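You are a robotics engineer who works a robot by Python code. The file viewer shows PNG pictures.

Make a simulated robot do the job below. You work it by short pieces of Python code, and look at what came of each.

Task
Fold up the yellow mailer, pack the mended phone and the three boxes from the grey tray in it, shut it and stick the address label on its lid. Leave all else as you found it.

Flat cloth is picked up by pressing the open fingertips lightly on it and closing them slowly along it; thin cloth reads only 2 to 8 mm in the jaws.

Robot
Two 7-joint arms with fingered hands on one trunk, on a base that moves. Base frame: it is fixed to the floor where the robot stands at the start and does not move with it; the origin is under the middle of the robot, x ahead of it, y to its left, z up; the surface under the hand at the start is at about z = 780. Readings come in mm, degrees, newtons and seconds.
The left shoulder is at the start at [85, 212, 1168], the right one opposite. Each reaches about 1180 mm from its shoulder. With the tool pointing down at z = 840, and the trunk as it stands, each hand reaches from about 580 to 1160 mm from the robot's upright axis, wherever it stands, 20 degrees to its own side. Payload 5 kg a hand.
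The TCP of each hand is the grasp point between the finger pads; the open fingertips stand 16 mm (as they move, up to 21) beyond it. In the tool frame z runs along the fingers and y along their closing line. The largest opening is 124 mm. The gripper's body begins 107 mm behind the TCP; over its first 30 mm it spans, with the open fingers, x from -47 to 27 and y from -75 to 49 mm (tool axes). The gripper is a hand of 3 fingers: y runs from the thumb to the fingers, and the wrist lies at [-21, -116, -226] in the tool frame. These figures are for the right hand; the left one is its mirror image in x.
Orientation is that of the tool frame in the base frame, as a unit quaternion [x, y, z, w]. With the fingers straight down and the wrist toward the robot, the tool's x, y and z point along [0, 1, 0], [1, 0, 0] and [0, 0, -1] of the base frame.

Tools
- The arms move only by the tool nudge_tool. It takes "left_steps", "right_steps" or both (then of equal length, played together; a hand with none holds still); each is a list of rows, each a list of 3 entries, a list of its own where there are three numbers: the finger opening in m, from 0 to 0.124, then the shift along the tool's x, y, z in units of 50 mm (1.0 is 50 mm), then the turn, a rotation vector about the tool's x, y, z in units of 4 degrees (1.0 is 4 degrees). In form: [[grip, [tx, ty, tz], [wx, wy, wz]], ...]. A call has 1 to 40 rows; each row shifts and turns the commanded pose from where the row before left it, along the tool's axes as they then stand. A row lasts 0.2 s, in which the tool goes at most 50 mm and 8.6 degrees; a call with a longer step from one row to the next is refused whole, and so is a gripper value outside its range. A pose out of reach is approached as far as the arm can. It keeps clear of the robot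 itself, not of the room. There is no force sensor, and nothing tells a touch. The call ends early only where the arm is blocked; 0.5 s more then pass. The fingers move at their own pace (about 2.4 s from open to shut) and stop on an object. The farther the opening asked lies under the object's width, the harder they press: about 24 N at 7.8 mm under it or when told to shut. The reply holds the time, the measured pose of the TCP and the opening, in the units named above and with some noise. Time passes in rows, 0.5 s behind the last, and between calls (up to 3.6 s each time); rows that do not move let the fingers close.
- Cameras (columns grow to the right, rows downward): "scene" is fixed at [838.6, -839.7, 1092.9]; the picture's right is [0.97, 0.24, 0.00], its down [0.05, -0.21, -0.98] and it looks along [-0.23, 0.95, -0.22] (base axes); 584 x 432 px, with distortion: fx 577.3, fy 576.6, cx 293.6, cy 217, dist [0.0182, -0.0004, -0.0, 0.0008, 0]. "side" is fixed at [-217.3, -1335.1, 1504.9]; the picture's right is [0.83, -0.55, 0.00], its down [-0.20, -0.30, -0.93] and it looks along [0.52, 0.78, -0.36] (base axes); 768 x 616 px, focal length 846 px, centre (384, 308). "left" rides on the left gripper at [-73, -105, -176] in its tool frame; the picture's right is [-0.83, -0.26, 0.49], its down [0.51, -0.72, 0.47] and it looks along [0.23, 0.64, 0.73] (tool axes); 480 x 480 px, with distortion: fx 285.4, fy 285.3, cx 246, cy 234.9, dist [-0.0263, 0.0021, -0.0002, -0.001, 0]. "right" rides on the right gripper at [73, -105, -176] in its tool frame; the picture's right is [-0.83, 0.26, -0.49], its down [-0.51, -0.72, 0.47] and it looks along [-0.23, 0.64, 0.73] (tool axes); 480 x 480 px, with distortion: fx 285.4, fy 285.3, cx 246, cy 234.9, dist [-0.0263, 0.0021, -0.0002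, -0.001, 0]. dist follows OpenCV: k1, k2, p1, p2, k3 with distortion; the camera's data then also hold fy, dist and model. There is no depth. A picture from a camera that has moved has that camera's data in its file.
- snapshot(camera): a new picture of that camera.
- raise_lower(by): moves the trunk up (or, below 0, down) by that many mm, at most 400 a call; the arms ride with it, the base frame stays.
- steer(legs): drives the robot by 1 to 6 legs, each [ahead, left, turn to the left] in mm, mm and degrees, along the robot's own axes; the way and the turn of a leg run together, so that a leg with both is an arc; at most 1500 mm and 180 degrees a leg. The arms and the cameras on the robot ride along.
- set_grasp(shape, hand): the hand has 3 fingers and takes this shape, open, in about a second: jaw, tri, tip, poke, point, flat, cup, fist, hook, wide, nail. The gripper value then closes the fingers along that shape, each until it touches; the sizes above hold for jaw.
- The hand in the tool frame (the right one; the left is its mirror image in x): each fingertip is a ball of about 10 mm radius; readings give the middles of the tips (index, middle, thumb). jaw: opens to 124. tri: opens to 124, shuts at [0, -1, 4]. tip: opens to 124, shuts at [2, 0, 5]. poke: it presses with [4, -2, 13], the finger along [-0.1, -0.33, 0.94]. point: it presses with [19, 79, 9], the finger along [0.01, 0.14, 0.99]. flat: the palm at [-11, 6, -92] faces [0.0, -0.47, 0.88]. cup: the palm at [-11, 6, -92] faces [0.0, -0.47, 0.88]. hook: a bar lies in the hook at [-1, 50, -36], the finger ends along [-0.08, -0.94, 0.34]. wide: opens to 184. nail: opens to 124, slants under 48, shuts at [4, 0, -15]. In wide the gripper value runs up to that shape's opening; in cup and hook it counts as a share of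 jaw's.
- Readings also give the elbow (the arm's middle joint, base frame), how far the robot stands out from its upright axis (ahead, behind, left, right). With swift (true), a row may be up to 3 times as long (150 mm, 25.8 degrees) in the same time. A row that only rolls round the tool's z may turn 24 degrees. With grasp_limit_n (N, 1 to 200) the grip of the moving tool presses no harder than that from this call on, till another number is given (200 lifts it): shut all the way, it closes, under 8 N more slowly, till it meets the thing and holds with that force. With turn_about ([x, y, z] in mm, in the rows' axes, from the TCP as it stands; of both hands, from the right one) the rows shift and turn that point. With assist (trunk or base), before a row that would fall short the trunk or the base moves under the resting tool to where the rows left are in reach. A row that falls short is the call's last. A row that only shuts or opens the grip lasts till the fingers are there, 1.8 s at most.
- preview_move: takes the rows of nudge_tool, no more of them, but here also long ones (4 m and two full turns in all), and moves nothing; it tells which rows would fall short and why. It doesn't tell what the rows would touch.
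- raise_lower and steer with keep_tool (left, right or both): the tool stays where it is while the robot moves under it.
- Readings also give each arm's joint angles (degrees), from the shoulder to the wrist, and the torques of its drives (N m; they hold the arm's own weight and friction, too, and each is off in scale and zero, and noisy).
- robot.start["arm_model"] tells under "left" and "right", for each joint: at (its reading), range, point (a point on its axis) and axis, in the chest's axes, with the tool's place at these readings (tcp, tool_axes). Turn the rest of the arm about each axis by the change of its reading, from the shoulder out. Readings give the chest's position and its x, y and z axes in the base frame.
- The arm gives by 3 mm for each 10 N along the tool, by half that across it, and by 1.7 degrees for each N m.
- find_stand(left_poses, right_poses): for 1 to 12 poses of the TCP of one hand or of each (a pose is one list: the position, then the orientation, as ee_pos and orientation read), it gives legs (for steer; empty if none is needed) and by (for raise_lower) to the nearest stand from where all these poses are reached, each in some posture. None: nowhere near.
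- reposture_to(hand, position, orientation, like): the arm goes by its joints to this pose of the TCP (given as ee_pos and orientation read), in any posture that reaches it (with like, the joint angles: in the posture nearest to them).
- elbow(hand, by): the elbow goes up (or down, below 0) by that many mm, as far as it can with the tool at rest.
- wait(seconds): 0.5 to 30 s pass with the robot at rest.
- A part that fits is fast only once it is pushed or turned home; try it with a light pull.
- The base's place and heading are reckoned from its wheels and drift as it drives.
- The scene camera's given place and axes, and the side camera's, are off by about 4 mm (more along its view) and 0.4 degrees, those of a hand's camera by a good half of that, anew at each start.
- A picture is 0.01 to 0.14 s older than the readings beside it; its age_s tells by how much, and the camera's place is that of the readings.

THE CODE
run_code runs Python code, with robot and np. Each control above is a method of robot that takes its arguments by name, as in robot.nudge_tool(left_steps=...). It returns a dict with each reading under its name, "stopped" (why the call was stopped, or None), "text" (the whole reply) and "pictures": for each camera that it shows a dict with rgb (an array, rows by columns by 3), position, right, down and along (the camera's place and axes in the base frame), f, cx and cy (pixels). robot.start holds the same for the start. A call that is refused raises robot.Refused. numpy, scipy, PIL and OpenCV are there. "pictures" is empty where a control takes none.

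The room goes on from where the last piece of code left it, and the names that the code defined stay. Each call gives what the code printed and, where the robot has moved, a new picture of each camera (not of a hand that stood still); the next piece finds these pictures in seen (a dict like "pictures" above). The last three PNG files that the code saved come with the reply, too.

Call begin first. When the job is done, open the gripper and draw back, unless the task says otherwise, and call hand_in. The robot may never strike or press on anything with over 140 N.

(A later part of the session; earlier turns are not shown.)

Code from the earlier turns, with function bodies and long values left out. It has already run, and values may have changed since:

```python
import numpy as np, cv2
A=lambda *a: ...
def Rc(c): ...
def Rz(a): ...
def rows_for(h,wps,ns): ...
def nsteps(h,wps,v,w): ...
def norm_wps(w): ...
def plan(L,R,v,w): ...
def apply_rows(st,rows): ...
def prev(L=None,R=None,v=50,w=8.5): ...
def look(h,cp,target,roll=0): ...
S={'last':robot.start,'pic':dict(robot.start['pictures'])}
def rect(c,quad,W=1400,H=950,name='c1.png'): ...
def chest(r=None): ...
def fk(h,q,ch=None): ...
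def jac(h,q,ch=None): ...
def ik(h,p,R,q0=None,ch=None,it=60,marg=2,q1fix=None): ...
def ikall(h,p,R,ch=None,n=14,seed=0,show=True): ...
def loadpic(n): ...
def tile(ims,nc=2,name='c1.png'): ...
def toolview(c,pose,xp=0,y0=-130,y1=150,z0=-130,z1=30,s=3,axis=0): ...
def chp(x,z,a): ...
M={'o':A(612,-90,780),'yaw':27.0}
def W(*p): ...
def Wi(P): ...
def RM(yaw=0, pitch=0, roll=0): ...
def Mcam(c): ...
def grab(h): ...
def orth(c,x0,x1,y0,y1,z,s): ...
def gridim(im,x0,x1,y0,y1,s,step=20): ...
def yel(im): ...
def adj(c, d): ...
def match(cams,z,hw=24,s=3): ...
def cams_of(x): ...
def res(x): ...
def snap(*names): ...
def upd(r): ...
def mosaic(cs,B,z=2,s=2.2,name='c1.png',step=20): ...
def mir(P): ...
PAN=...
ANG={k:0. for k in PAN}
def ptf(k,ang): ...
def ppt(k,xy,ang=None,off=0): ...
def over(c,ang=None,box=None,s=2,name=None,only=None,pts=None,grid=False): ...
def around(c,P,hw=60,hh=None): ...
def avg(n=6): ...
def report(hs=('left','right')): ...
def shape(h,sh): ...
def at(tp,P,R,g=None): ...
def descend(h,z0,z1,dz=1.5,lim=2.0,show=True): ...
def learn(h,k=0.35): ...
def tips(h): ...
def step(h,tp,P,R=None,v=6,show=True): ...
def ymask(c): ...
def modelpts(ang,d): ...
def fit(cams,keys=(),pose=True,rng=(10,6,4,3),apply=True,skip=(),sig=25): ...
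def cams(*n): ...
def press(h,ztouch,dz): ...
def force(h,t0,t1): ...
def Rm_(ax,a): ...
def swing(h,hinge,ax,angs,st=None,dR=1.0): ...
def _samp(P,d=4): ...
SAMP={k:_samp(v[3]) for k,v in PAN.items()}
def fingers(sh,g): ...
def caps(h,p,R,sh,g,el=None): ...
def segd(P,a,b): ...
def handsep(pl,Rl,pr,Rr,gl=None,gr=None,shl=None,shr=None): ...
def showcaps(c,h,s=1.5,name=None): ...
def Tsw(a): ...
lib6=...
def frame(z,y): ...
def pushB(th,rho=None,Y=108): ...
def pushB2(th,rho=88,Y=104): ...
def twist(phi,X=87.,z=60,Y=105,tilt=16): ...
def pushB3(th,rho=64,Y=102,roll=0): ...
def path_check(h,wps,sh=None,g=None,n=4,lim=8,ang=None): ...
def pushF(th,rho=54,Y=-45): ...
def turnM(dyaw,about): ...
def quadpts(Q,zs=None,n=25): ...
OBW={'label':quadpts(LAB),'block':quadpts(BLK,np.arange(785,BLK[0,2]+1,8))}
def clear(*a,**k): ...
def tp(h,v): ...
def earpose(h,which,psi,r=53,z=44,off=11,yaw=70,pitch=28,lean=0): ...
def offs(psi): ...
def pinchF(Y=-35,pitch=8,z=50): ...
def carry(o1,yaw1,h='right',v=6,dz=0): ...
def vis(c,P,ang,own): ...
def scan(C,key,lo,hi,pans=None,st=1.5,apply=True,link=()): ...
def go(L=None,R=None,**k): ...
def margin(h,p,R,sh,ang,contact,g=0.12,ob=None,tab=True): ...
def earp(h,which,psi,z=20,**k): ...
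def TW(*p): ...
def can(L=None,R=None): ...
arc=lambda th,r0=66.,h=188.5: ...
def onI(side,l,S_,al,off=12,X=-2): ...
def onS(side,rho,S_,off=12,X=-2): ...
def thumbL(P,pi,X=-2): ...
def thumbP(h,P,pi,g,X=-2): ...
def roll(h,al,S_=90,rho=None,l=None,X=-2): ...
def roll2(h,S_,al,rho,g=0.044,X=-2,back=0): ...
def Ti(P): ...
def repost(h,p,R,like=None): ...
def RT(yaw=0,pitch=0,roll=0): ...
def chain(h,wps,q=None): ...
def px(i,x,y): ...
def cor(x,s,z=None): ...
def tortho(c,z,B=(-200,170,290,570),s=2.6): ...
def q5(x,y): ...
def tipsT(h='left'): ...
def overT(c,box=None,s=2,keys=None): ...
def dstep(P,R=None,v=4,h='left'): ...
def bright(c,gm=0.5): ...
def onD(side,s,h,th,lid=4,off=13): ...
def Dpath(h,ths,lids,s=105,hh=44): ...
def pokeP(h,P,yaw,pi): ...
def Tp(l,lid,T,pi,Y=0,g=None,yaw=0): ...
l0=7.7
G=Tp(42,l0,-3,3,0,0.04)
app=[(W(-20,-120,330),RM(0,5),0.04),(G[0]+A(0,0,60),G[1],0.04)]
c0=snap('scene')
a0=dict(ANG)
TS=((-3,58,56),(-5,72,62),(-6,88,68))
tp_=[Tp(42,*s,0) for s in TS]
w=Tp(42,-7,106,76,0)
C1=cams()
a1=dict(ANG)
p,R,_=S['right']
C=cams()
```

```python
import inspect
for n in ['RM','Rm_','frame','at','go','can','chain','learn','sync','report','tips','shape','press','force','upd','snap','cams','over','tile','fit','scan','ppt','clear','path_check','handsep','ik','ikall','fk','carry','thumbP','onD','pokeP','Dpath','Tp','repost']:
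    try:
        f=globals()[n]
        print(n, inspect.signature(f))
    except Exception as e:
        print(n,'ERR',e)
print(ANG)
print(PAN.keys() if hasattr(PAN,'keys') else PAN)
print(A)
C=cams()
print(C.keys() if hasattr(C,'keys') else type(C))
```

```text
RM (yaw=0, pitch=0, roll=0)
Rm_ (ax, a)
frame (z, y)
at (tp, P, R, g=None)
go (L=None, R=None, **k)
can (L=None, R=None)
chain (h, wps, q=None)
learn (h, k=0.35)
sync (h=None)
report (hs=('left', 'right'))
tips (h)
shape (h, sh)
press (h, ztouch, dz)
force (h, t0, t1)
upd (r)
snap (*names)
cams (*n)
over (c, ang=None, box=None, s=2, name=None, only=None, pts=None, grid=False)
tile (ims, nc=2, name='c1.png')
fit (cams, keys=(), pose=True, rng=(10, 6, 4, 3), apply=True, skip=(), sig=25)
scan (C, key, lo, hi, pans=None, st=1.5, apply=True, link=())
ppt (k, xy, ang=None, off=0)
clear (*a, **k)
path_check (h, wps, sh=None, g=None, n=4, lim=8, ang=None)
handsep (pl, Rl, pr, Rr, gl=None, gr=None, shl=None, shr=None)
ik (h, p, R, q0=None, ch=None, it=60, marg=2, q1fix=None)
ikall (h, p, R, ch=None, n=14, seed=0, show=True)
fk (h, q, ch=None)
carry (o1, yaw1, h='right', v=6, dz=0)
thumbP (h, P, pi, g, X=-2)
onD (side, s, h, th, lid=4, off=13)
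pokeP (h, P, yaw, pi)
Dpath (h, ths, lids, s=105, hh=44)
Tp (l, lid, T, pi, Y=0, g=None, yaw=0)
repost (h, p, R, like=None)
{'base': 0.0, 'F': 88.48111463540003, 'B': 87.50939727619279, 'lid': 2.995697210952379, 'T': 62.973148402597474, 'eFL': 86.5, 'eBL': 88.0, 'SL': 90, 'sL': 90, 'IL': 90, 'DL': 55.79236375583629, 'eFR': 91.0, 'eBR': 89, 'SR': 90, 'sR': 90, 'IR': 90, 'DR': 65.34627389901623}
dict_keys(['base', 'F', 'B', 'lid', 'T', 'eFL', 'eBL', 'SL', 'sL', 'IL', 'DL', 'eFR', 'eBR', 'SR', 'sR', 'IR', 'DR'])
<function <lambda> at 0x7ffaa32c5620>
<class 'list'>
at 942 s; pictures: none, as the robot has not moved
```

```python
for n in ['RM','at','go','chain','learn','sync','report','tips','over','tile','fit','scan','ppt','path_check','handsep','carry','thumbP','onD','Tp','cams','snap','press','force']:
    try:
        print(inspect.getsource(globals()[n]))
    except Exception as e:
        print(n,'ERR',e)
print(PAN)
tile([c['rgb'] for c in C],2,'c1.png') if False else None
from PIL import Image
for i,c in enumerate(C):
    print(c['rgb'].shape)
```

```text
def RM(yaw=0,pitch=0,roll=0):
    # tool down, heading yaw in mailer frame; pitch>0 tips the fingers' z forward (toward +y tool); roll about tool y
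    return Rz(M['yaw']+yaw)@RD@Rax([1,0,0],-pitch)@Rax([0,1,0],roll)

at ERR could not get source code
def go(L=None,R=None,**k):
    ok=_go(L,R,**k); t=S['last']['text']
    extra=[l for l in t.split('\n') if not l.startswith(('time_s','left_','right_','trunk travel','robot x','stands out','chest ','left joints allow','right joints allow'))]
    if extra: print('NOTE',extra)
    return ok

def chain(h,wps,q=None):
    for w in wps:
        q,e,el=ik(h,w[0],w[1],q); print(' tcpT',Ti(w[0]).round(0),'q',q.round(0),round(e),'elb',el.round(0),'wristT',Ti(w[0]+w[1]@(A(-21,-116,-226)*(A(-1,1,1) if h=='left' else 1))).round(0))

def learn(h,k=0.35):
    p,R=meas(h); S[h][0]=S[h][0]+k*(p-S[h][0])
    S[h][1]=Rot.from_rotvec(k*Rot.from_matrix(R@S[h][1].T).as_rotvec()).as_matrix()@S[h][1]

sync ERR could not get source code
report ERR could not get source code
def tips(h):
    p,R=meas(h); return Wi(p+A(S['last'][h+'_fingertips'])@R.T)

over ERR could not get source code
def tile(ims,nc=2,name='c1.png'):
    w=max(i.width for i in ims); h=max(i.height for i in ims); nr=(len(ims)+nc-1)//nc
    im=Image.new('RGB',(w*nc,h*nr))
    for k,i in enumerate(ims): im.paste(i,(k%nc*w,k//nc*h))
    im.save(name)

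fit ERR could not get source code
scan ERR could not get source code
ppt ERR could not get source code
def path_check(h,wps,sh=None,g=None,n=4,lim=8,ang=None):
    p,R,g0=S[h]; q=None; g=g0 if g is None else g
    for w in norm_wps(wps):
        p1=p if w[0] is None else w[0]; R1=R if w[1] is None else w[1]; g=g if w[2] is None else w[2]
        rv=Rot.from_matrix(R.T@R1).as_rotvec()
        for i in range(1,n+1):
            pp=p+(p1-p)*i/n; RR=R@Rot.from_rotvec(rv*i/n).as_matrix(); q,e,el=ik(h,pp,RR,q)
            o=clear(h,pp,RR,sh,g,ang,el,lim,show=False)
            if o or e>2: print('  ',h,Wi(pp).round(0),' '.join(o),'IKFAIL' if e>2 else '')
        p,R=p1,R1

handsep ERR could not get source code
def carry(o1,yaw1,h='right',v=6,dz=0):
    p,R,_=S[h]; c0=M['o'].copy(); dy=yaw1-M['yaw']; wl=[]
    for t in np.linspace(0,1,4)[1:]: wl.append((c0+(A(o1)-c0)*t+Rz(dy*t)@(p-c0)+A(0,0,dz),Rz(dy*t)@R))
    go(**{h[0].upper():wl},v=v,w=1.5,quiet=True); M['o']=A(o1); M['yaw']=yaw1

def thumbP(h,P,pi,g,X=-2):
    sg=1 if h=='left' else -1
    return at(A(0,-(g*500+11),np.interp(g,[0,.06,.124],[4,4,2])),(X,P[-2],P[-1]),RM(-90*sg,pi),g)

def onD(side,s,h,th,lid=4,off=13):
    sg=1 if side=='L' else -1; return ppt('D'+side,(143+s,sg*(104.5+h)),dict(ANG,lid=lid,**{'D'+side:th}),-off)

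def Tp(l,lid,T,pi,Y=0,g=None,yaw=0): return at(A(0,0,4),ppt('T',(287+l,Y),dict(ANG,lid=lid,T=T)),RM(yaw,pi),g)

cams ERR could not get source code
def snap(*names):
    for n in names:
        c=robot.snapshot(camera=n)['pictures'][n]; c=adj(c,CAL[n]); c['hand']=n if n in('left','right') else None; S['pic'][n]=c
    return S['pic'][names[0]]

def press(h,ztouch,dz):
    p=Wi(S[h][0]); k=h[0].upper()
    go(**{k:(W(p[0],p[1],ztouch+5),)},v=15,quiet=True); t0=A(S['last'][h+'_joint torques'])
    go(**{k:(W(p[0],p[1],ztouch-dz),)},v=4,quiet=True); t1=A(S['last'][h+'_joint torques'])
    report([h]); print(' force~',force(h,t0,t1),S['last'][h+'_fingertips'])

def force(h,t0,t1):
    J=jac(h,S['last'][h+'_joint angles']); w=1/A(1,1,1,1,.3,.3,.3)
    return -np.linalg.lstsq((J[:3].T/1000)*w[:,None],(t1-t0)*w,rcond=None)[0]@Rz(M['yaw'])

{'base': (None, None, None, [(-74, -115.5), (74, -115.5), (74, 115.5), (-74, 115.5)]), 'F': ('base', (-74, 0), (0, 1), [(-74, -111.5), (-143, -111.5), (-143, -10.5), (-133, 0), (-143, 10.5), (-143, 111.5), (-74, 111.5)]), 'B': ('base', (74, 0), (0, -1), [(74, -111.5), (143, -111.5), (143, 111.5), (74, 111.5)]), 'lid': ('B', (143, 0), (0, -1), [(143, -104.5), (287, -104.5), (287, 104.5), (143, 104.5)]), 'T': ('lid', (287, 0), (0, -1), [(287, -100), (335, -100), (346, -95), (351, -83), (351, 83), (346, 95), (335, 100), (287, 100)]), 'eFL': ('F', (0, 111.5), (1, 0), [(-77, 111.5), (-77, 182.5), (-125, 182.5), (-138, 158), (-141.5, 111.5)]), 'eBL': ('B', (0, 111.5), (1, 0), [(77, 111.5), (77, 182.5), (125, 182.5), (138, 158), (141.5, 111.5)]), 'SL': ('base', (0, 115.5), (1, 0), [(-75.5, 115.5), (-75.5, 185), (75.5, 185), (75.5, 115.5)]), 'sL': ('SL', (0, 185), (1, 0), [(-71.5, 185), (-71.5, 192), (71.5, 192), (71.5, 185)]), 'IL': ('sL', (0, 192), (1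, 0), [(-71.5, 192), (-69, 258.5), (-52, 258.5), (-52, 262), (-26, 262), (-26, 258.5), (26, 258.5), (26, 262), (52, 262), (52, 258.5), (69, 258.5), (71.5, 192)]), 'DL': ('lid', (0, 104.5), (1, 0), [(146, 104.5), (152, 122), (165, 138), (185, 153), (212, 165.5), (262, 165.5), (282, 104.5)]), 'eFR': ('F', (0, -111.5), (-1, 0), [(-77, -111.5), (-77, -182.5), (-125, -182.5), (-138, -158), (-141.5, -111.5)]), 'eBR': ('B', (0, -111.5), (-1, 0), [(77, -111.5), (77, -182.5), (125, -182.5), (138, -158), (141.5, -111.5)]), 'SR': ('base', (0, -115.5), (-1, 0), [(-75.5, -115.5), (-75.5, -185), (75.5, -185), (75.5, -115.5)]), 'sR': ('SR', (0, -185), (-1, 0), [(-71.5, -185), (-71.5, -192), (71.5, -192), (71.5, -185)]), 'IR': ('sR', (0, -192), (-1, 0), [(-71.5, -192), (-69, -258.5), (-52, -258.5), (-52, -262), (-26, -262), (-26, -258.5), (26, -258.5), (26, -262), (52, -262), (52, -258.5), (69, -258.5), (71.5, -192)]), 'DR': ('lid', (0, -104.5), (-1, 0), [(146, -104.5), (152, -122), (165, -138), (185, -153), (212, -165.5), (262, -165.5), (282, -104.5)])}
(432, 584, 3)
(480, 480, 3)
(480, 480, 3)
at 942 s; pictures: none, as the robot has not moved
```

```python
snap('side')
ims=[over(c,s=2) for c in C]
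print([type(i) for i in ims],[i.size for i in ims])
ims[0].save('c1.png'); ims[1].save('c2.png'); ims[2].save('c3.png')
report()
print(M)
print(S['last']['text'])
```

```text
[<class 'PIL.Image.Image'>, <class 'PIL.Image.Image'>, <class 'PIL.Image.Image'>] [(1168, 864), (960, 960), (960, 960)]
left p [-58.1 248.6 190.7] err [ 1.6 -0.6  0.7] rot [-0.3 -0.2 -0.1] g 6.8 tips [[-51.0, 234.0, 188.0], [-38.0, 253.0, 189.0], [-70.0, 256.0, 184.0]] elb [-412.  724.  451.] q [ 82.  67. -84. 134.  40. -44.  42.]
right p [-15.2  -1.  269.2] err [ 0.6 -1.2  0.4] rot [-0.1  0.3  0.3] g 30.7 tips [[-0.0, 8.0, 290.0], [0.0, -16.0, 290.0], [-22.0, -1.0, 244.0]] elb [-397. -446.  194.] q [ 31.  44. -58. 137. -66. -74.  81.]
{'o': array([ 576.2, -228.7,  780. ]), 'yaw': np.float64(21.894920135674887)}
time_s: 942.1
left_ee_pos: [429.6, -19.7, 970.7]
left_orientation: [0.774, 0.626, 0.056, 0.071]
left_grip_width: 6.8
left_shape: jaw
left_fingertips: [[-8.2, 13.0, 4.7], [15.0, 13.2, 4.3], [-0.6, -14.4, 4.0]]
left_joint angles: [81.7, 66.9, -84.5, 133.7, 40.0, -43.9, 42.3]
left_joint torques: [19.68, 9.93, 14.71, 6.42, -1.95, 0.74, -0.97]
left_elbow: [-76.1, 289.8, 1231.2]
right_ee_pos: [562.5, -235.3, 1049.2]
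right_orientation: [0.47, 0.696, 0.449, 0.304]
right_grip_width: 30.7
right_shape: jaw
right_fingertips: [[8.8, 25.0, 5.0], [-15.0, 25.3, 5.4], [-0.2, -26.0, 4.0]]
right_joint angles: [31.0, 44.2, -57.6, 136.8, -65.5, -73.9, 81.3]
right_joint torques: [15.8, 11.03, 8.9, 13.34, -1.74, 0.31, 0.34]
right_elbow: [374.2, -790.6, 974.3]
right joints allow a turn about the tool's z of: [170.0, -280.0]
trunk travel left (down, up): [-511.0, 52.0]
robot x, y, heading: [3.2, -389.7, 27.1]
stands out: [610.0, 260.0, 715.0, 614.0]
chest position: [24.7, -377.4, 1330.8]
chest axes: [[0.8458, 0.4373, -0.3056], [-0.4592, 0.8883, 0.0], [0.2714, 0.1403, 0.9522]]
at 942 s; pictures: c1.png, c2.png, c3.png
```

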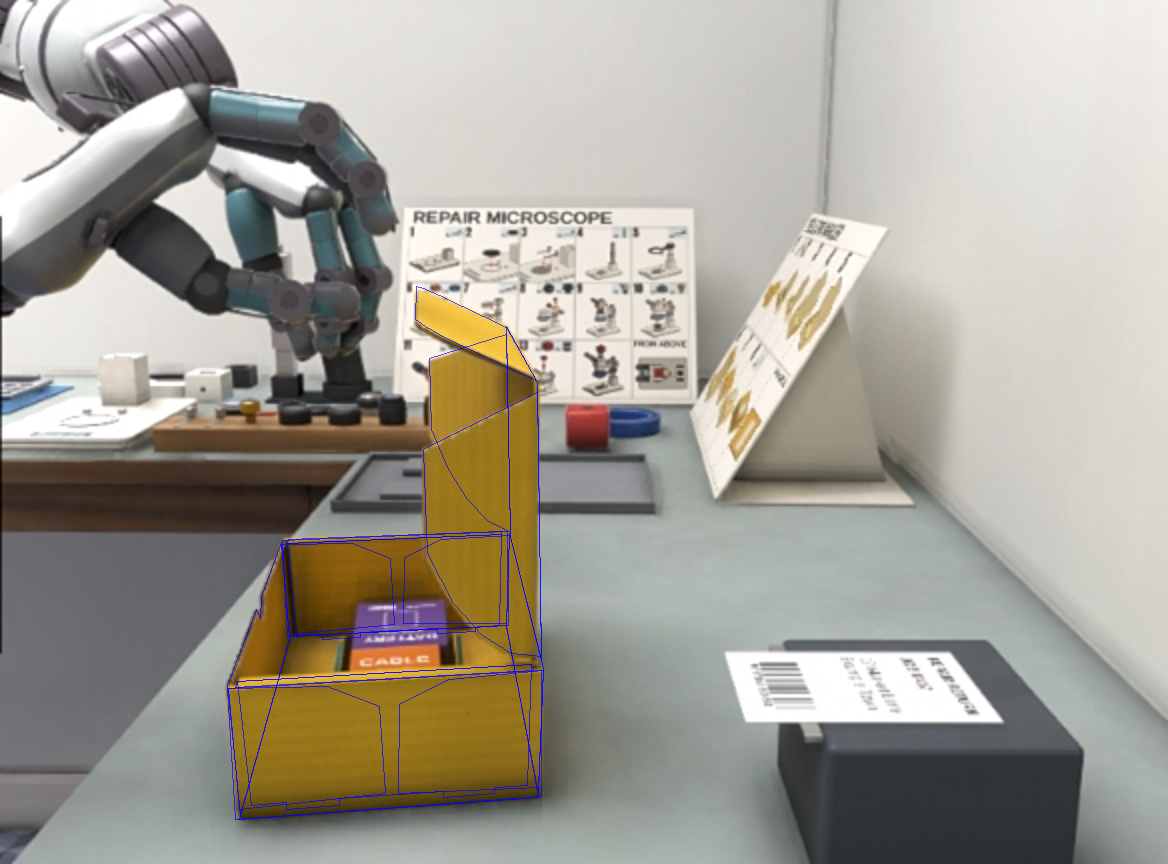

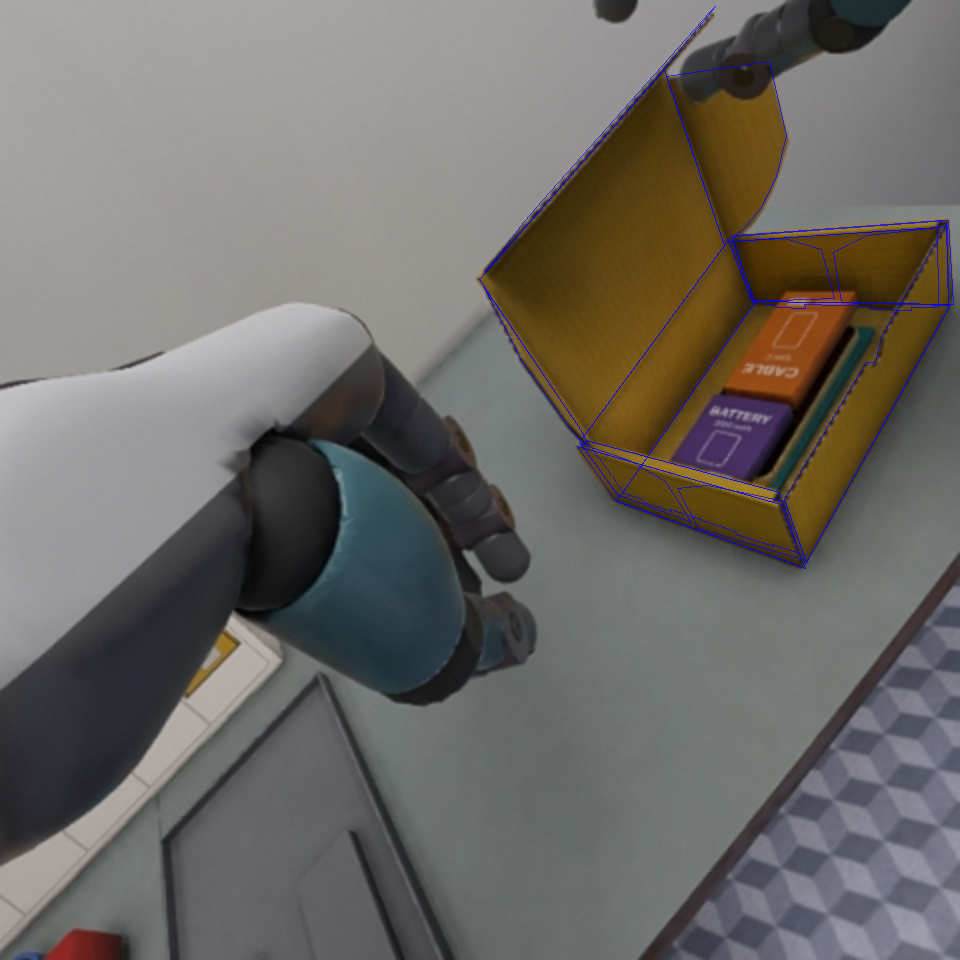

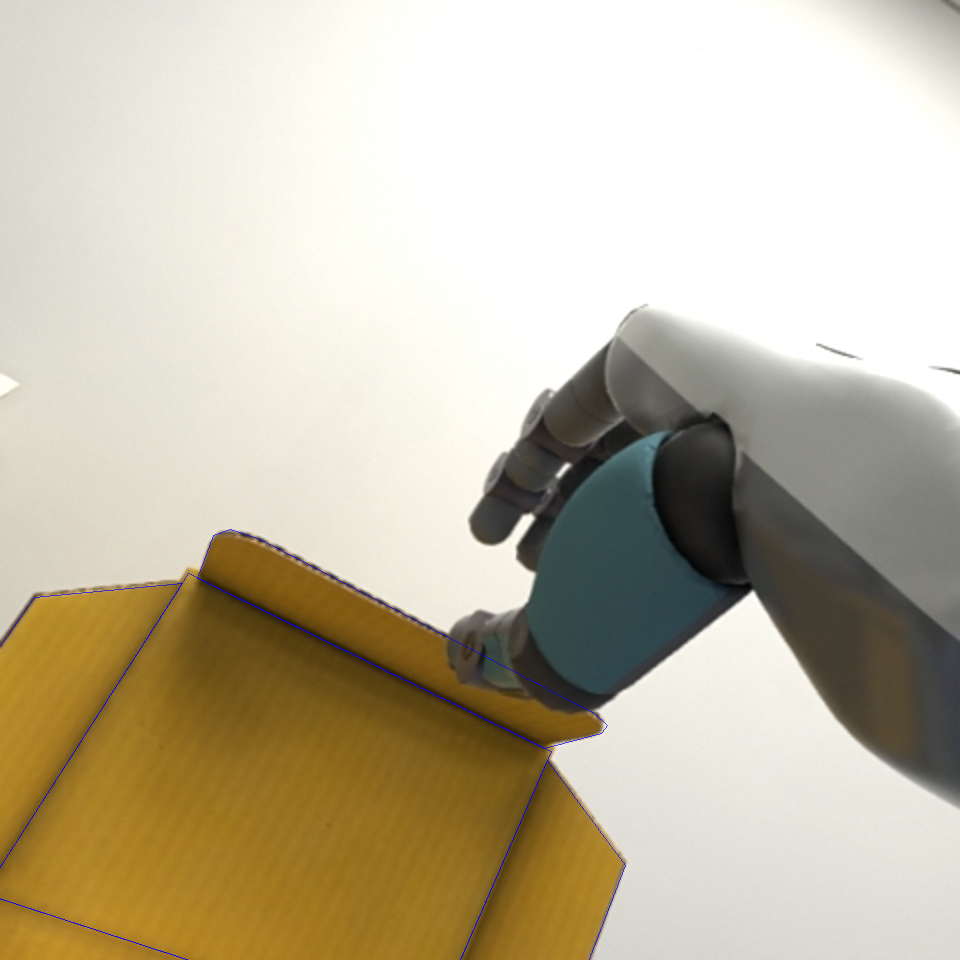

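```python
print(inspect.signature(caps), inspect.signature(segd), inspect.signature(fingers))
i=lib6.find('def fingers'); print(lib6[:4500])
for sh,g in (('poke',0.03),('jaw',0.03)):
    print(sh)
    for c_ in caps('right',A(0,0,0),np.eye(3),sh,g): print('  ',c_)
print(S['right'],S['left'],S.get('shape'))
```

```text
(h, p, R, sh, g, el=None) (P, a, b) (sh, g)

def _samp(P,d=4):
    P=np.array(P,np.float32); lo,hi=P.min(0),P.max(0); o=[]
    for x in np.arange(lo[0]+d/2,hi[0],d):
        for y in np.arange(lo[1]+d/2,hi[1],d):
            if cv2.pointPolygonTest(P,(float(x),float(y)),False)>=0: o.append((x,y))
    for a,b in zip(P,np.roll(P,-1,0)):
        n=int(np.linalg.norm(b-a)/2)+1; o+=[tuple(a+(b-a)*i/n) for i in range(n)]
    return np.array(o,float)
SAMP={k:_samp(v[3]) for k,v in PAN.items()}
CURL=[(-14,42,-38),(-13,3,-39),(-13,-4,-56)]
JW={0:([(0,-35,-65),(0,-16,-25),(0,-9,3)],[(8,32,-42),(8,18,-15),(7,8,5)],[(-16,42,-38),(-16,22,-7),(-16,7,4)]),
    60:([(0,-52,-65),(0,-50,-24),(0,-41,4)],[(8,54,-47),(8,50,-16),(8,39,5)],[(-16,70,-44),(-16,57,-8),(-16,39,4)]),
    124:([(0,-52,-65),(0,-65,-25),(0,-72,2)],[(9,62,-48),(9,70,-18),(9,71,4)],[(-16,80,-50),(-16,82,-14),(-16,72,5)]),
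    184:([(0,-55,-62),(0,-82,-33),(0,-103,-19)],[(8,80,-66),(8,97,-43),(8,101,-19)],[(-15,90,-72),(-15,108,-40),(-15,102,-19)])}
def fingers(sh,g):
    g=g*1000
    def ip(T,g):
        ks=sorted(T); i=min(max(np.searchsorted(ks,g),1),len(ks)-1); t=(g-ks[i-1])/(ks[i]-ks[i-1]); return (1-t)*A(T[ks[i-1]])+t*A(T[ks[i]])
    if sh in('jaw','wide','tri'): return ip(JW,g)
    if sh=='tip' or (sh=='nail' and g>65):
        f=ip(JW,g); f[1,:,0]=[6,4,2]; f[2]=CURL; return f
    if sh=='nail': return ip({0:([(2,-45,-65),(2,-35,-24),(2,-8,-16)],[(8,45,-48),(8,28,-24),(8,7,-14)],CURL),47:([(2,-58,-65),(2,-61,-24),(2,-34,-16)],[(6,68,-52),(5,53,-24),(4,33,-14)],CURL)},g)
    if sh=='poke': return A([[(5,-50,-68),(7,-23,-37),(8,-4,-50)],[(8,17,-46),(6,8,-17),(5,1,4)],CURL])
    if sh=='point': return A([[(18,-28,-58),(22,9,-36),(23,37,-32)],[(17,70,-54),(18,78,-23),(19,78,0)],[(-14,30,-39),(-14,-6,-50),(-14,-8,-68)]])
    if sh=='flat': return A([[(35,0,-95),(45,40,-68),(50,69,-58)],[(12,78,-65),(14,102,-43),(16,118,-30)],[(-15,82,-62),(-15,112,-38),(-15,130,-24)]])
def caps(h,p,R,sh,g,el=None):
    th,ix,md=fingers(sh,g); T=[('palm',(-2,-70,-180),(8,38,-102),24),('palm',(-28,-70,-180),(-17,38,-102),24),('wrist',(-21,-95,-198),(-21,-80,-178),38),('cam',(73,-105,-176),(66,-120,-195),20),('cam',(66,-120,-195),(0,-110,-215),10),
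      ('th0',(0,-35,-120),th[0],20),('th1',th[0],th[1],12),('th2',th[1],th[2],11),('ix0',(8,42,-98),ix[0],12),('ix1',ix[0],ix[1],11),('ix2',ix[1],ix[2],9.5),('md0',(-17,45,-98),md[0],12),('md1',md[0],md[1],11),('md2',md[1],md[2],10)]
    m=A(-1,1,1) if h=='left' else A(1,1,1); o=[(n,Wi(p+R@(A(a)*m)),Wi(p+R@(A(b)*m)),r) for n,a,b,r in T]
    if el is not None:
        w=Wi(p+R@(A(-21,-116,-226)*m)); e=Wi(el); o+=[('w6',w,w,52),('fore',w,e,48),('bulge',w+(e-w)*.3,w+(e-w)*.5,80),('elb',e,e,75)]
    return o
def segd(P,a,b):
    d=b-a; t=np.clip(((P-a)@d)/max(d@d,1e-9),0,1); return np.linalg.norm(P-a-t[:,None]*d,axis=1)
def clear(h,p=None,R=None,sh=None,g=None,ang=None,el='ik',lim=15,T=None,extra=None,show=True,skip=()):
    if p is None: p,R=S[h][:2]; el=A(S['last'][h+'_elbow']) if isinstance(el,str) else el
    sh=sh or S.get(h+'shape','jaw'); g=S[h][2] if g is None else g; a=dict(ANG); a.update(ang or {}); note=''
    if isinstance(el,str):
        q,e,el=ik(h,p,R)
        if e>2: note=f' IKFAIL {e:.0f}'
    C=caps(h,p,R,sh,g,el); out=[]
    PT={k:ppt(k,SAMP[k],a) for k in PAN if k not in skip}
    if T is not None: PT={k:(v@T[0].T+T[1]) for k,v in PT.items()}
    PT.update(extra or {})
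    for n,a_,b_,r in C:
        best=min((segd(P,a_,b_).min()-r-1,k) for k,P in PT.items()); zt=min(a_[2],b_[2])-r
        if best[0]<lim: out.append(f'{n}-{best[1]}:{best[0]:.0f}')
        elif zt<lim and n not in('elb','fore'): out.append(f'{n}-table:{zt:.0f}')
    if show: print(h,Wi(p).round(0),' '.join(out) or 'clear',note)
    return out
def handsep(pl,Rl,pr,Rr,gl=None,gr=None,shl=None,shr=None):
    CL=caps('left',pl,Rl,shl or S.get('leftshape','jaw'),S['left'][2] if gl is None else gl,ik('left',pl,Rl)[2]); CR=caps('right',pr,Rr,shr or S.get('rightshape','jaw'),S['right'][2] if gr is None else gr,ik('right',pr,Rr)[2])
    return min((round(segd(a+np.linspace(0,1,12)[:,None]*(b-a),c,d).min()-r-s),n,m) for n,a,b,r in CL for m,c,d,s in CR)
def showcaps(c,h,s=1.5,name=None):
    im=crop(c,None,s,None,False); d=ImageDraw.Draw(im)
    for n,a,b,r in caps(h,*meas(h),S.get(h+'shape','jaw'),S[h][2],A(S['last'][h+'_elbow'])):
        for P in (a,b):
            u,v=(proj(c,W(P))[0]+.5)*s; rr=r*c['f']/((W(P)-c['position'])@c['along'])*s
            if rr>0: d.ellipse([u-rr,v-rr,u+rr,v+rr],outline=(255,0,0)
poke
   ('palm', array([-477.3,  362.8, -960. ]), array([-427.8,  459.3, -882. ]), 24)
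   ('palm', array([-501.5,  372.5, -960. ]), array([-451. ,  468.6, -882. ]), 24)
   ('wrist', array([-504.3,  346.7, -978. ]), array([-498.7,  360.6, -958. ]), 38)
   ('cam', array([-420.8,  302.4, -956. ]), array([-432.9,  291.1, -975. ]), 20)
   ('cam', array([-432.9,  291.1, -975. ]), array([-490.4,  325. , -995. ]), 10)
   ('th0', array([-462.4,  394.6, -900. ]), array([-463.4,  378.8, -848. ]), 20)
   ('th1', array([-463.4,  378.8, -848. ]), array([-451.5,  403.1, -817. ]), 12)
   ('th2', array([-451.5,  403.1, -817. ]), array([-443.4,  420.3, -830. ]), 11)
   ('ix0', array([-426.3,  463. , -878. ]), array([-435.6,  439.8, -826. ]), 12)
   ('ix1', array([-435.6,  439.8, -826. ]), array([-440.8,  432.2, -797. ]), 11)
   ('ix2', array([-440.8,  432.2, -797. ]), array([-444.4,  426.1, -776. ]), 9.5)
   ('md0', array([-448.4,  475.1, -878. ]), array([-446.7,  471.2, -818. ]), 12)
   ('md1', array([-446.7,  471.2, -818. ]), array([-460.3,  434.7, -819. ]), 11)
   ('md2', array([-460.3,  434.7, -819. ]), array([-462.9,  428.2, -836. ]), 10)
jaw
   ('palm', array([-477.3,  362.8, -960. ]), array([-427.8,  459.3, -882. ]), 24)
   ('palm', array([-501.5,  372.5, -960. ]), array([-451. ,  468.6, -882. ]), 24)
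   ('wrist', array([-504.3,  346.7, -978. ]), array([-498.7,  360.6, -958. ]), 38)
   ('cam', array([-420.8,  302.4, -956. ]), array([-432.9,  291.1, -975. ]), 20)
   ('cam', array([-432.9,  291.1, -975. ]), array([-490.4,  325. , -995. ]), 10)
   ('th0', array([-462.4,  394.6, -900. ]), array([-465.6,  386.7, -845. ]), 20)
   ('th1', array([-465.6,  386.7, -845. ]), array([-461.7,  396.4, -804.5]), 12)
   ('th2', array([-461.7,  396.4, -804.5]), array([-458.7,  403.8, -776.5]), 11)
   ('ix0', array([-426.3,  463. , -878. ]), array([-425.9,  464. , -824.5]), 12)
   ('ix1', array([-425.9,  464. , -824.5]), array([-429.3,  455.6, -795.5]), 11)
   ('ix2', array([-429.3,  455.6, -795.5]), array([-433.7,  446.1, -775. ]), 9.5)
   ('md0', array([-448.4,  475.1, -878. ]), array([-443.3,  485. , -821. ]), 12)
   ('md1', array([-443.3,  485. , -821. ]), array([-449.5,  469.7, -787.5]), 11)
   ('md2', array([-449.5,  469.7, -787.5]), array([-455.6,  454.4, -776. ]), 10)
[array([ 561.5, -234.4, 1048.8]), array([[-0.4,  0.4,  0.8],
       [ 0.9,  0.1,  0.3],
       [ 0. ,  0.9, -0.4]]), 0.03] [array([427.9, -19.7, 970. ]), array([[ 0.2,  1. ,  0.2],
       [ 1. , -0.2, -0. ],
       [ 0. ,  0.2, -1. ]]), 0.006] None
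at 942 s; pictures: none, as the robot has not moved
```

```python
def mincl(h,p,R,sh,g,ang,skipc=(),el=None):
    a=dict(ANG); a.update(ang); PT={k:ppt(k,SAMP[k][::2],a) for k in PAN}
    PT.update({k:Wi(v) for k,v in OBW.items()})
    best=(999,'')
    for n,a_,b_,r in caps(h,p,R,sh,g,el):
        if n in skipc: continue
        for k,P in PT.items():
            d=segd(P,a_,b_).min()-r-1
            if d<best[0]: best=(d,n+'-'+k)
        zt=min(a_[2],b_[2])-r
        if zt<best[0] and n not in('elb','fore','bulge'): best=(zt,n+'-table')
    return best
def ballP(h,P,R,g=None):
    sg=1 if h=='left' else -1
    return at(A(-4.5*sg,2,4),P,R,g)
ST=[(56,3),(75,4),(92,8),(92,30),(92,50),(92,62)]
print(OBW.keys(),{k:v.shape for k,v in OBW.items()})
for h,side,sg in (('left','L',1),('right','R',-1)):
    out=[]
    for yaw in (20,35,50,65):
      for pi in (25,40,55):
        for ro in (0,15,30):
            R=RM(-yaw*sg,pi,-ro*sg); q=None; mc=(999,''); ee=0; qs=[]
            for th,ld in ST:
                w=ballP(h,onD(side,105,40,th,ld,11.5),R); q,e,el=ik(h,w[0],w[1],q); ee=max(ee,e); qs.append(q)
                mc=min(mc,mincl(h,w[0],w[1],'poke',0.03,{'lid':ld,'D'+side:th},('ix2',),el))
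            fd=Rz(-M['yaw'])@R@(A(-0.1*-sg,-.33,.94))
            out.append((yaw,pi,ro,round(mc[0]),mc[1],round(ee),qs[0].round(0),qs[-1].round(0),fd.round(2)))
    for o_ in out: print(h,*o_)
```

```text
ix1-DL 0 [ 42.  45. -61. 122. -49. -38.  90.] [ 30.  44. -63. 120. -68. -40.  99.] [ 0.6 -0.1 -0.8]
left 20 55 15 0 ix1-DL 0 [ 31.  42. -43. 117. -39. -12.  87.] [ 10.  31. -31. 117. -55.  -1.  85.] [ 0.5 -0.3 -0.8]
left 20 55 30 6 ix1-DL 0 [ 34.  43. -42. 110.  -7.   6.  67.] [ 19.  38. -37. 111. -12.  12.  59.] [ 0.4 -0.5 -0.8]
left 35 25 0 -2 ix1-DL 0 [ 75.  51. -80. 122.  19. -37.  53.] [ 60.  51. -79. 126.   1. -39.  60.] [ 0.1  0.  -1. ]
left 35 25 15 4 ix1-DL 0 [ 79.  53. -84. 115.  43. -20.  42.] [ 60.  53. -76. 120.  22. -22.  49.] [-0.  -0.2 -1. ]
left 35 25 30 8 ix1-DL 0 [ 79.  53. -85. 107. 110. -14. -16.] [  86.   53. -108.  112.   92.    5.    0.] [-0.2 -0.3 -0.9]
left 35 40 0 -2 ix1-DL 0 [ 58.  52. -68. 121.  -8. -26.  66.] [ 40.  50. -64. 123. -26. -26.  70.] [ 0.3 -0.1 -0.9]
left 35 40 15 4 ix1-DL 0 [ 62.  54. -70. 115.  17.  -8.  54.] [ 40.  51. -59. 117.   4.  -7.  52.] [ 0.2 -0.3 -0.9]
left 35 40 30 9 ix1-DL 0 [  90.   53. -106.  106.   53.   18.   38.] [ 72.  54. -97. 109.  57.  17.  22.] [ 0.  -0.5 -0.9]
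left 35 55 0 -2 ix1-DL 0 [ 35.  44. -46. 117. -38. -11.  79.] [ 13.  35. -34. 117. -52.  -2.  78.] [ 0.5 -0.2 -0.8]
left 35 55 15 4 ix1-DL 0 [ 40.  47. -49. 111.  -5.   6.  60.] [ 23.  42. -42. 112. -10.  10.  53.] [ 0.4 -0.5 -0.8]
left 35 55 30 9 ix1-DL 0 [ 66.  52. -80. 102.  31.  26.  44.] [ 52.  51. -77. 104.  31.  28.  33.] [ 0.2 -0.6 -0.8]
left 50 25 0 -2 md0-lid 0 [ 84.  53. -89. 116.  45. -21.  28.] [ 65.  53. -81. 121.  24. -23.  36.] [ 0.1 -0.  -1. ]
left 50 25 15 1 md0-lid 0 [ 89.  52. -95. 108. 110. -15. -26.] [  85.   52. -103.  113.   73.   -5.    5.] [-0.1 -0.2 -1. ]
left 50 25 30 4 md0-lid 0 [ 76.  48. -77.  98. 130. -34. -42.] [ 67.  50. -79. 104. 127. -26. -47.] [-0.2 -0.3 -0.9]
left 50 40 0 1 ix1-DL 0 [ 68.  54. -77. 115.  19.  -6.  43.] [ 46.  52. -65. 118.   7.  -7.  41.] [ 0.3 -0.2 -0.9]
left 50 40 15 6 ix1-DL 0 [ 102.   50. -118.  106.   55.   19.   30.] [  83.   53. -108.  110.   60.   16.   12.] [ 0.1 -0.4 -0.9]
left 50 40 30 11 ix1-DL 0 [ 114.   38. -140.   96.   55.   43.   47.] [ 104.   40. -138.  101.   58.   41.   33.] [-0.1 -0.5 -0.9]
left 50 55 0 2 ix1-DL 0 [ 44.  49. -53. 111.  -4.   7.  54.] [ 27.  45. -46. 112.  -9.  11.  45.] [ 0.5 -0.4 -0.8]
left 50 55 15 7 ix1-DL 0 [ 74.  53. -89. 102.  33.  27.  38.] [ 61.  53. -86. 104.  34.  28.  25.] [ 0.3 -0.5 -0.8]
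left 50 55 30 12 ix1-DL 0 [ 100.   43. -125.   92.   48.   51.   42.] [  90.   44. -124.   95.   48.   51.   30.] [ 0.  -0.6 -0.8]
left 65 25 0 -6 md0-lid 0 [ 94.  51. -99. 109. 110. -16. -39.] [  88.   51. -106.  115.   69.   -6.   -5.] [ 0.1 -0.1 -1. ]
left 65 25 15 -6 md0-lid 0 [ 82.  48. -82.  99. 127. -36. -51.] [ 74.  50. -86. 106. 122. -27. -53.] [-0.1 -0.1 -1. ]
left 65 25 30 -5 md0-lid 0 [ 78.  42. -76.  88. 137. -52. -53.] [ 70.  45. -79.  95. 134. -44. -58.] [-0.3 -0.2 -0.9]
left 65 40 0 2 md0-lid 0 [ 106.   49. -123.  106.   53.   21.   22.] [  88.   52. -113.  111.   57.   17.    4.] [ 0.2 -0.3 -0.9]
left 65 40 15 5 md0-DL 0 [ 118.   36. -144.   96.   53.   43.   40.] [ 108.   38. -141.  102.   56.   39.   25.] [ 0.  -0.4 -0.9]
left 65 40 30 2 md0-lid 0 [ 67.  41. -65.  85. 145. -55. -69.] [ 57.  43. -66.  91. 144. -49. -76.] [-0.2 -0.4 -0.9]
left 65 55 0 5 ix1-DL 0 [ 79.  53. -94. 102.  31.  29.  32.] [ 65.  53. -91. 104.  32.  29.  20.] [ 0.3 -0.5 -0.8]
left 65 55 15 10 ix1-DL 0 [ 104.   42. -129.   92.   46.   51.   37.] [  94.   43. -128.   96.   47.   50.   25.] [ 0.1 -0.6 -0.8]
left 65 55 30 13 md0-lid 0 [ 107.   32. -139.   80.   46.   70.   49.] [  99.   33. -139.   85.   46.   67.   39.] [-0.1 -0.6 -0.8]
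right 20 25 0 -4 ix0-lid 0 [ 46.  74. -53. 130.   7. -41.  69.] [ 32.  72. -55. 133. -15. -44.  81.] [ 0.1 -0.1 -1. ]
right 20 25 15 3 ix1-DR 0 [ 51.  78. -60. 124.  14. -20.  74.] [ 30.  76. -52. 127. -17. -23.  95.] [ 0.   0.2 -1. ]
right 20 25 30 8 ix1-DR 0 [ 67.  79. -78. 116.  -0.   0.  99.] [ 19.  73. -39. 120. -19.  -2. 104.] [-0.1  0.4 -0.9]
right 20 40 0 -4 ix1-DR 0 [ 35.  74. -51. 129. -30. -37.  96.] [ 23.  70. -54. 129. -50. -43. 105.] [ 0.4  0.  -0.9]
right 20 40 15 2 ix1-DR 0 [ 31.  76. -46. 123. -46. -18. 122.] [ 18.  73. -46. 124. -67. -26. 132.] [ 0.3  0.3 -0.9]
right 20 40 30 7 ix1-DR 0 [  8.  52.  -5. 114. -73.  19. 145.] [ -4.  41.  -0. 116. -70.  22. 129.] [ 0.1  0.5 -0.9]
right 20 55 0 -5 ix1-DR 0 [ 29.  71. -51. 124. -65. -42. 121.] [ 20.  67. -56. 123. -79. -50. 125.] [ 0.6  0.1 -0.8]
right 20 55 15 0 ix1-DR 0 [ 28.  73. -48. 118. -88. -31. 155.] [ 20.  70. -54. 118. -97. -40. 154.] [ 0.5  0.3 -0.8]
right 20 55 30 6 ix1-DR 30 [  87.   75. -115.  116.  -90.  -44.  170.] [  97.   64. -145.  113.  -92.  -67.  170.] [ 0.4  0.5 -0.8]
right 35 25 0 -2 ix1-DR 0 [ 59.  78. -66. 124.  21. -21.  53.] [ 38.  76. -59. 128. -11. -24.  75.] [ 0.1 -0.  -1. ]
right 35 25 15 4 ix1-DR 0 [ 107.   77. -119.  117.   31.    0.   59.] [ 44.  78. -64. 121.   1.  -5.  75.] [-0.   0.2 -1. ]
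right 35 25 30 8 ix1-DR 0 [ 73.  76. -82. 107. -21.  20. 116.] [ 51.  76. -70. 112.  -6.  14.  92.] [-0.2  0.3 -0.9]
right 35 40 0 -1 ix1-DR 0 [ 36.  77. -49. 123. -43. -15. 109.] [ 21.  74. -48. 125. -65. -23. 120.] [ 0.3  0.1 -0.9]
right 35 40 15 4 ix1-DR 0 [ 13.  61. -13. 115. -68.  17. 134.] [ -2.  51.  -7. 117. -68.  18. 121.] [ 0.2  0.3 -0.9]
right 35 40 30 9 ix1-DR 0 [ 16.  49.  -4. 105. -60.  41. 131.] [  3.  43.  -2. 109. -60.  40. 120.] [ 0.   0.5 -0.9]
right 35 55 0 -2 ix1-DR 0 [ 30.  74. -49. 118. -92. -28. 151.] [ 22.  71. -55. 118. -99. -38. 148.] [ 0.5  0.2 -0.8]
right 35 55 15 4 ix1-DR 21 [ 113.   70. -145.  114.  -92.  -50.  170.] [  99.   66. -145.  112.  -99.  -61.  170.] [ 0.4  0.5 -0.8]
right 35 55 30 9 ix1-DR 71 [ 113.   69. -145.  115.  -92.  -49.  170.] [  99.   65. -145.  112. -100.  -61.  170.] [ 0.2  0.6 -0.8]
right 50 25 0 -2 md0-lid 0 [ 118.   75. -130.  118.   39.    0.   38.] [ 57.  78. -77. 122.   6.  -6.  56.] [ 0.1  0.  -1. ]
right 50 25 15 2 md0-lid 0 [ 101.   75. -111.  108.  -19.   20.  104.] [ 79.  77. -99. 114.  -8.  12.  83.] [-0.1  0.2 -1. ]
right 50 25 30 4 md0-lid 0 [ 72.  71. -76.  98. -27.  40. 116.] [ 60.  73. -76. 104. -21.  32. 103.] [-0.2  0.3 -0.9]
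right 50 40 0 1 ix1-DR 0 [ 15.  63. -15. 115. -66.  18. 122.] [ -0.  55.  -9. 118. -66.  17. 109.] [ 0.3  0.2 -0.9]
right 50 40 15 6 ix1-DR 0 [ 19.  54.  -9. 106. -59.  41. 121.] [  5.  49.  -6. 110. -59.  38. 111.] [ 0.1  0.4 -0.9]
right 50 40 30 11 ix1-DR 0 [ 26.  49. -11.  96. -53.  58. 123.] [ 13.  46.  -8. 100. -53.  55. 114.] [-0.1  0.5 -0.9]
right 50 55 0 2 ix1-DR 13 [ 114.   70. -145.  113. -100.  -48.  170.] [ 101.   67. -145.  111. -103.  -58.  165.] [ 0.5  0.4 -0.8]
right 50 55 15 7 ix1-DR 63 [ 114.   69. -145.  113.  -99.  -47.  170.] [ 101.   66. -145.  110. -106.  -57.  170.] [ 0.3  0.5 -0.8]
right 50 55 30 12 ix1-DR 112 [ 114.   69. -145.  114.  -98.  -46.  170.] [ 100.   64. -145.  110. -107.  -58.  170.] [ 0.   0.6 -0.8]
right 65 25 0 -6 md0-lid 0 [  99.   75. -107.  110.  -30.   21.   99.] [  81.   77. -100.  116.  -22.   12.   82.] [ 0.1  0.1 -1. ]
right 65 25 15 -5 md0-lid 0 [ 81.  71. -85. 100. -32.  40. 108.] [ 71.  73. -86. 107. -28.  31.  97.] [-0.1  0.1 -1. ]
right 65 25 30 -5 md0-lid 0 [ 71.  65. -70.  89. -32.  59. 115.] [ 61.  67. -72.  96. -31.  50. 107.] [-0.3  0.2 -0.9]
right 65 40 0 3 md0-lid 0 [ 21.  56. -12. 106. -58.  42. 109.] [  7.  52.  -9. 111. -58.  39. 100.] [ 0.2  0.3 -0.9]
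right 65 40 15 5 md0-lid 0 [ 30.  52. -15.  96. -54.  60. 114.] [ 16.  50. -12. 102. -54.  55. 105.] [ 0.   0.4 -0.9]
right 65 40 30 2 md0-lid 0 [ 38.  47. -19.  85. -49.  75. 118.] [ 25.  47. -17.  92. -50.  70. 110.] [-0.2  0.4 -0.9]
right 65 55 0 5 ix1-DR 55 [ 114.   69. -145.  111. -107.  -48.  170.] [ 102.   65. -145.  108. -114.  -57.  170.] [ 0.3  0.5 -0.8]
right 65 55 15 10 ix1-DR 104 [ 114.   68. -145.  112. -106.  -47.  170.] [ 101.   64. -145.  108. -115.  -57.  170.] [ 0.1  0.6 -0.8]
right 65 55 30 13 md0-lid 153 [ 114.   67. -145.  113. -105.  -45.  170.] [ 100.   62. -145.  108. -116.  -57.  170.] [-0.1  0.6 -0.8]
at 942 s; pictures: none, as the robot has not moved
```

```python
for h,side,sg in (('left','L',1),('right','R',-1)):
    out=[]
    for yaw in (-10,0,10,20):
      for pi in (20,32):
        for ro in (22,32):
            R=RM(-yaw*sg,pi,-ro*sg); q=None; mc=(999,''); ee=0; qs=[]; els=[]
            for th,ld in ST:
                w=ballP(h,onD(side,105,40,th,ld,11.5),R); q,e,el=ik(h,w[0],w[1],q); ee=max(ee,e); qs.append(q); els.append(el)
                mc=min(mc,mincl(h,w[0],w[1],'poke',0.03,{'lid':ld,'D'+side:th},('ix2',),el))
            fd=Rz(-M['yaw'])@R@(A(-0.1*-sg,-.33,.94))
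            out.append((yaw,pi,ro,round(mc[0]),mc[1],round(ee),qs[0].round(0),qs[-1].round(0),fd.round(2),els[0].round(0)))
    for o_ in out: print(h[0],*o_)
```

```text
l -10 20 22 4 ix1-DL 0 [ 64.  45. -72. 126.   2. -67.  93.] [ 54.  44. -77. 129. -13. -68.  99.] [ 0.1 -0.3 -1. ] [  41.  221. 1081.]
l -10 20 32 6 ix1-DL 0 [ 59.  48. -68. 125.   1. -54.  97.] [ 47.  47. -71. 127. -16. -54. 103.] [ 0.1 -0.4 -0.9] [   3.  223. 1072.]
l -10 32 22 1 ix1-DL 0 [ 56.  44. -70. 127. -16. -64.  94.] [ 46.  43. -75. 127. -32. -65. 100.] [ 0.2 -0.2 -0.9] [  14.  202. 1044.]
l -10 32 32 4 ix1-DL 0 [ 50.  46. -64. 125. -18. -50.  99.] [ 38.  45. -66. 125. -35. -50. 105.] [ 0.2 -0.4 -0.9] [ -25.  201. 1035.]
l 0 20 22 4 ix1-DL 0 [ 66.  48. -72. 125.   9. -54.  86.] [ 54.  48. -76. 128.  -8. -55.  92.] [ 0.  -0.3 -1. ] [  24.  237. 1102.]
l 0 20 32 7 ix1-DL 0 [ 61.  51. -68. 123.  10. -41.  88.] [ 47.  50. -68. 125.  -8. -41.  94.] [-0.  -0.4 -0.9] [  -7.  237. 1094.]
l 0 32 22 2 ix1-DL 0 [ 56.  48. -68. 125. -11. -50.  89.] [ 44.  47. -71. 126. -28. -51.  95.] [ 0.2 -0.3 -0.9] [  -8.  218. 1063.]
l 0 32 32 5 ix1-DL 0 [ 50.  49. -62. 123.  -9. -36.  92.] [ 35.  47. -60. 124. -28. -34.  98.] [ 0.2 -0.4 -0.9] [ -39.  213. 1051.]
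l 10 20 22 5 ix1-DL 0 [ 68.  51. -74. 122.  18. -42.  76.] [ 55.  50. -74. 126.  -0. -43.  83.] [-0.  -0.3 -1. ] [  15.  249. 1123.]
l 10 20 32 8 ix1-DL 0 [ 66.  53. -72. 119.  24. -30.  75.] [ 49.  52. -68. 122.   5. -30.  82.] [-0.1 -0.4 -0.9] [  -5.  250. 1120.]
l 10 32 22 3 ix1-DL 0 [ 57.  51. -67. 123.  -3. -36.  82.] [ 42.  49. -66. 125. -21. -36.  88.] [ 0.1 -0.3 -0.9] [ -20.  231. 1081.]
l 10 32 32 7 ix1-DL 0 [ 53.  51. -62. 119.   4. -23.  80.] [ 35.  49. -56. 121. -13. -21.  83.] [ 0.1 -0.4 -0.9] [ -40.  226. 1071.]
l 20 20 22 6 ix1-DL 0 [ 73.  52. -77. 118.  32. -31.  62.] [ 57.  52. -74. 123.  12. -32.  70.] [-0.1 -0.2 -1. ] [  17.  260. 1149.]
l 20 20 32 9 ix1-DL 0 [ 74.  54. -80. 114.  46. -19.  55.] [ 55.  53. -72. 118.  25. -20.  62.] [-0.2 -0.4 -0.9] [  11.  264. 1157.]
l 20 32 22 5 ix1-DL 0 [ 61.  53. -69. 119.  11. -24.  70.] [ 43.  51. -63. 122.  -7. -23.  74.] [ 0.1 -0.3 -0.9] [ -20.  243. 1103.]
l 20 32 32 8 ix1-DL 0 [ 62.  53. -70. 114.  26. -11.  62.] [ 41.  51. -59. 117.  11. -10.  62.] [ 0.  -0.5 -0.9] [ -23.  247. 1109.]
r -10 20 22 4 ix1-DR 0 [ 35.  69. -42. 131.   5. -52.  94.] [ 22.  67. -45. 134. -15. -54. 103.] [ 0.1  0.3 -1. ] [ 414. -909. 1151.]
r -10 20 32 6 ix1-DR 0 [ 33.  73. -43. 129.  -1. -39. 106.] [ 18.  70. -43. 131. -23. -41. 117.] [ 0.1  0.4 -0.9] [ 406. -927. 1177.]
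r -10 32 22 1 ix1-DR 0 [ 31.  69. -44. 132. -18. -51. 104.] [ 19.  65. -48. 132. -37. -54. 112.] [ 0.2  0.2 -0.9] [ 401. -914. 1140.]
r -10 32 32 3 ix1-DR 0 [ 28.  72. -44. 128. -27. -39. 120.] [ 16.  68. -46. 129. -47. -44. 128.] [ 0.2  0.4 -0.9] [ 395. -929. 1163.]
r 0 20 22 4 ix1-DR 0 [ 40.  74. -47. 128.  10. -39.  89.] [ 25.  72. -48. 131. -13. -41. 102.] [ 0.   0.3 -1. ] [ 419. -922. 1190.]
r 0 20 32 7 ix1-DR 0 [ 39.  77. -49. 125.   5. -25. 100.] [ 20.  73. -44. 127. -22. -28. 116.] [-0.   0.4 -0.9] [ 414. -932. 1207.]
r 0 32 22 2 ix1-DR 0 [ 33.  74. -46. 129. -19. -37. 106.] [ 20.  70. -48. 130. -39. -41. 116.] [ 0.2  0.3 -0.9] [ 405. -928. 1178.]
r 0 32 32 5 ix1-DR 0 [ 30.  75. -44. 125. -31. -25. 124.] [ 15.  71. -43. 126. -53. -30. 135.] [ 0.2  0.4 -0.9] [ 398. -936. 1187.]
r 10 20 22 5 ix1-DR 0 [ 48.  77. -55. 125.  19. -26.  79.] [ 29.  75. -50. 128.  -9. -28.  97.] [-0.   0.3 -1. ] [ 426. -926. 1217.]
r 10 20 32 8 ix1-DR 0 [ 54.  79. -63. 120.  18. -12.  86.] [ 23.  75. -44. 124. -16. -14. 109.] [-0.1  0.4 -0.9] [ 428. -929. 1234.]
r 10 32 22 3 ix1-DR 0 [ 36.  77. -49. 125. -20. -23. 108.] [ 19.  73. -46. 127. -44. -28. 121.] [ 0.1  0.3 -0.9] [ 408. -935. 1202.]
r 10 32 32 7 ix1-DR 0 [ 29.  75. -41. 120. -38. -10. 130.] [  7.  69. -30. 122. -62. -13. 141.] [ 0.1  0.4 -0.9] [ 397. -938. 1189.]
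r 20 20 22 5 ix1-DR 0 [ 64.  79. -72. 120.  39. -15.  58.] [ 37.  77. -57. 124.  -1. -15.  87.] [-0.1  0.2 -1. ] [ 440. -922. 1246.]
r 20 20 32 8 ix1-DR 0 [  99.   78. -112.  115.   26.    2.   81.] [ 35.  76. -55. 119.   6.  -2.  86.] [-0.2  0.4 -0.9] [ 464. -908. 1292.]
r 20 32 22 5 ix1-DR 0 [ 40.  78. -51. 120. -23.  -8. 110.] [ 13.  72. -35. 123. -49. -12. 123.] [ 0.1  0.3 -0.9] [ 413. -934. 1213.]
r 20 32 32 8 ix1-DR 0 [ 24.  71. -30. 115. -46.   7. 134.] [  3.  62. -17. 117. -50.   7. 125.] [ 0.   0.5 -0.9] [ 387. -932. 1159.]
at 942 s; pictures: none, as the robot has not moved
```

```python
RB={'left':RM(0,20,-30),'right':RM(0,20,30)}
def Bp(h,th,ld,s=105,hh=40,off=11.5,dY=0):
    side='L' if h=='left' else 'R'
    return ballP(h,onD(side,s,hh,th,ld,off)+A(0,dY,0),RB[h])
for h in RB: print(h,Wi(Bp(h,40,3)[0]),Wi(Bp(h,92,8)[0]))
wr=[(W(-60,-40,285),RM(0,60)),(W(-30,-170,290),RM(0,35,15)),(W(50,-185,250),RB['right'])]
wl=[(W(-30,235,230),RM(-25,14,-10)),(W(20,205,250),RM(-10,18,-22)),(W(50,185,250),RB['left'])]
path_check('right',wr,lim=20); path_check('left',wl,lim=20)
print(can(wl,wr))
print(handsep(*wl[-1][:2],*wr[-1][:2],shl='poke',shr='poke'))
```

```text
left [ 56.9 148.4 175.2] [ 24.4 120.5 171. ]
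right [  56.9 -148.4  175.2] [  24.4 -120.5  171. ]
   right [-49. -30. 281.]  IKFAIL
   right [-60. -40. 285.]  IKFAIL
   right [-52. -73. 286.]  IKFAIL
   right [ -45. -105.  288.]  IKFAIL
   right [ -37. -138.  289.]  IKFAIL
   right [ -30. -170.  290.]  IKFAIL
right hand would fall short: row 2, 3, 4, 5, 6 (row 2: joint 4 at its end (1 is at the shoulder); short by 16.0 mm and 2.0 degrees; another posture of the arm reaches the last pose; with assist the robot looks for a place from which the rows are in reach)
left fingertips at the last pose, as now bent (base frame): [[568.0, -42.0, 1035.0], [565.0, -22.0, 1024.0], [544.0, -44.0, 1022.0]]
right fingertips at the last pose, as now bent (base frame): [[710.0, -363.0, 1039.0], [722.0, -381.0, 1027.0],
False
(338, 'ix2', 'ix2')
at 942 s; pictures: scene, side
```

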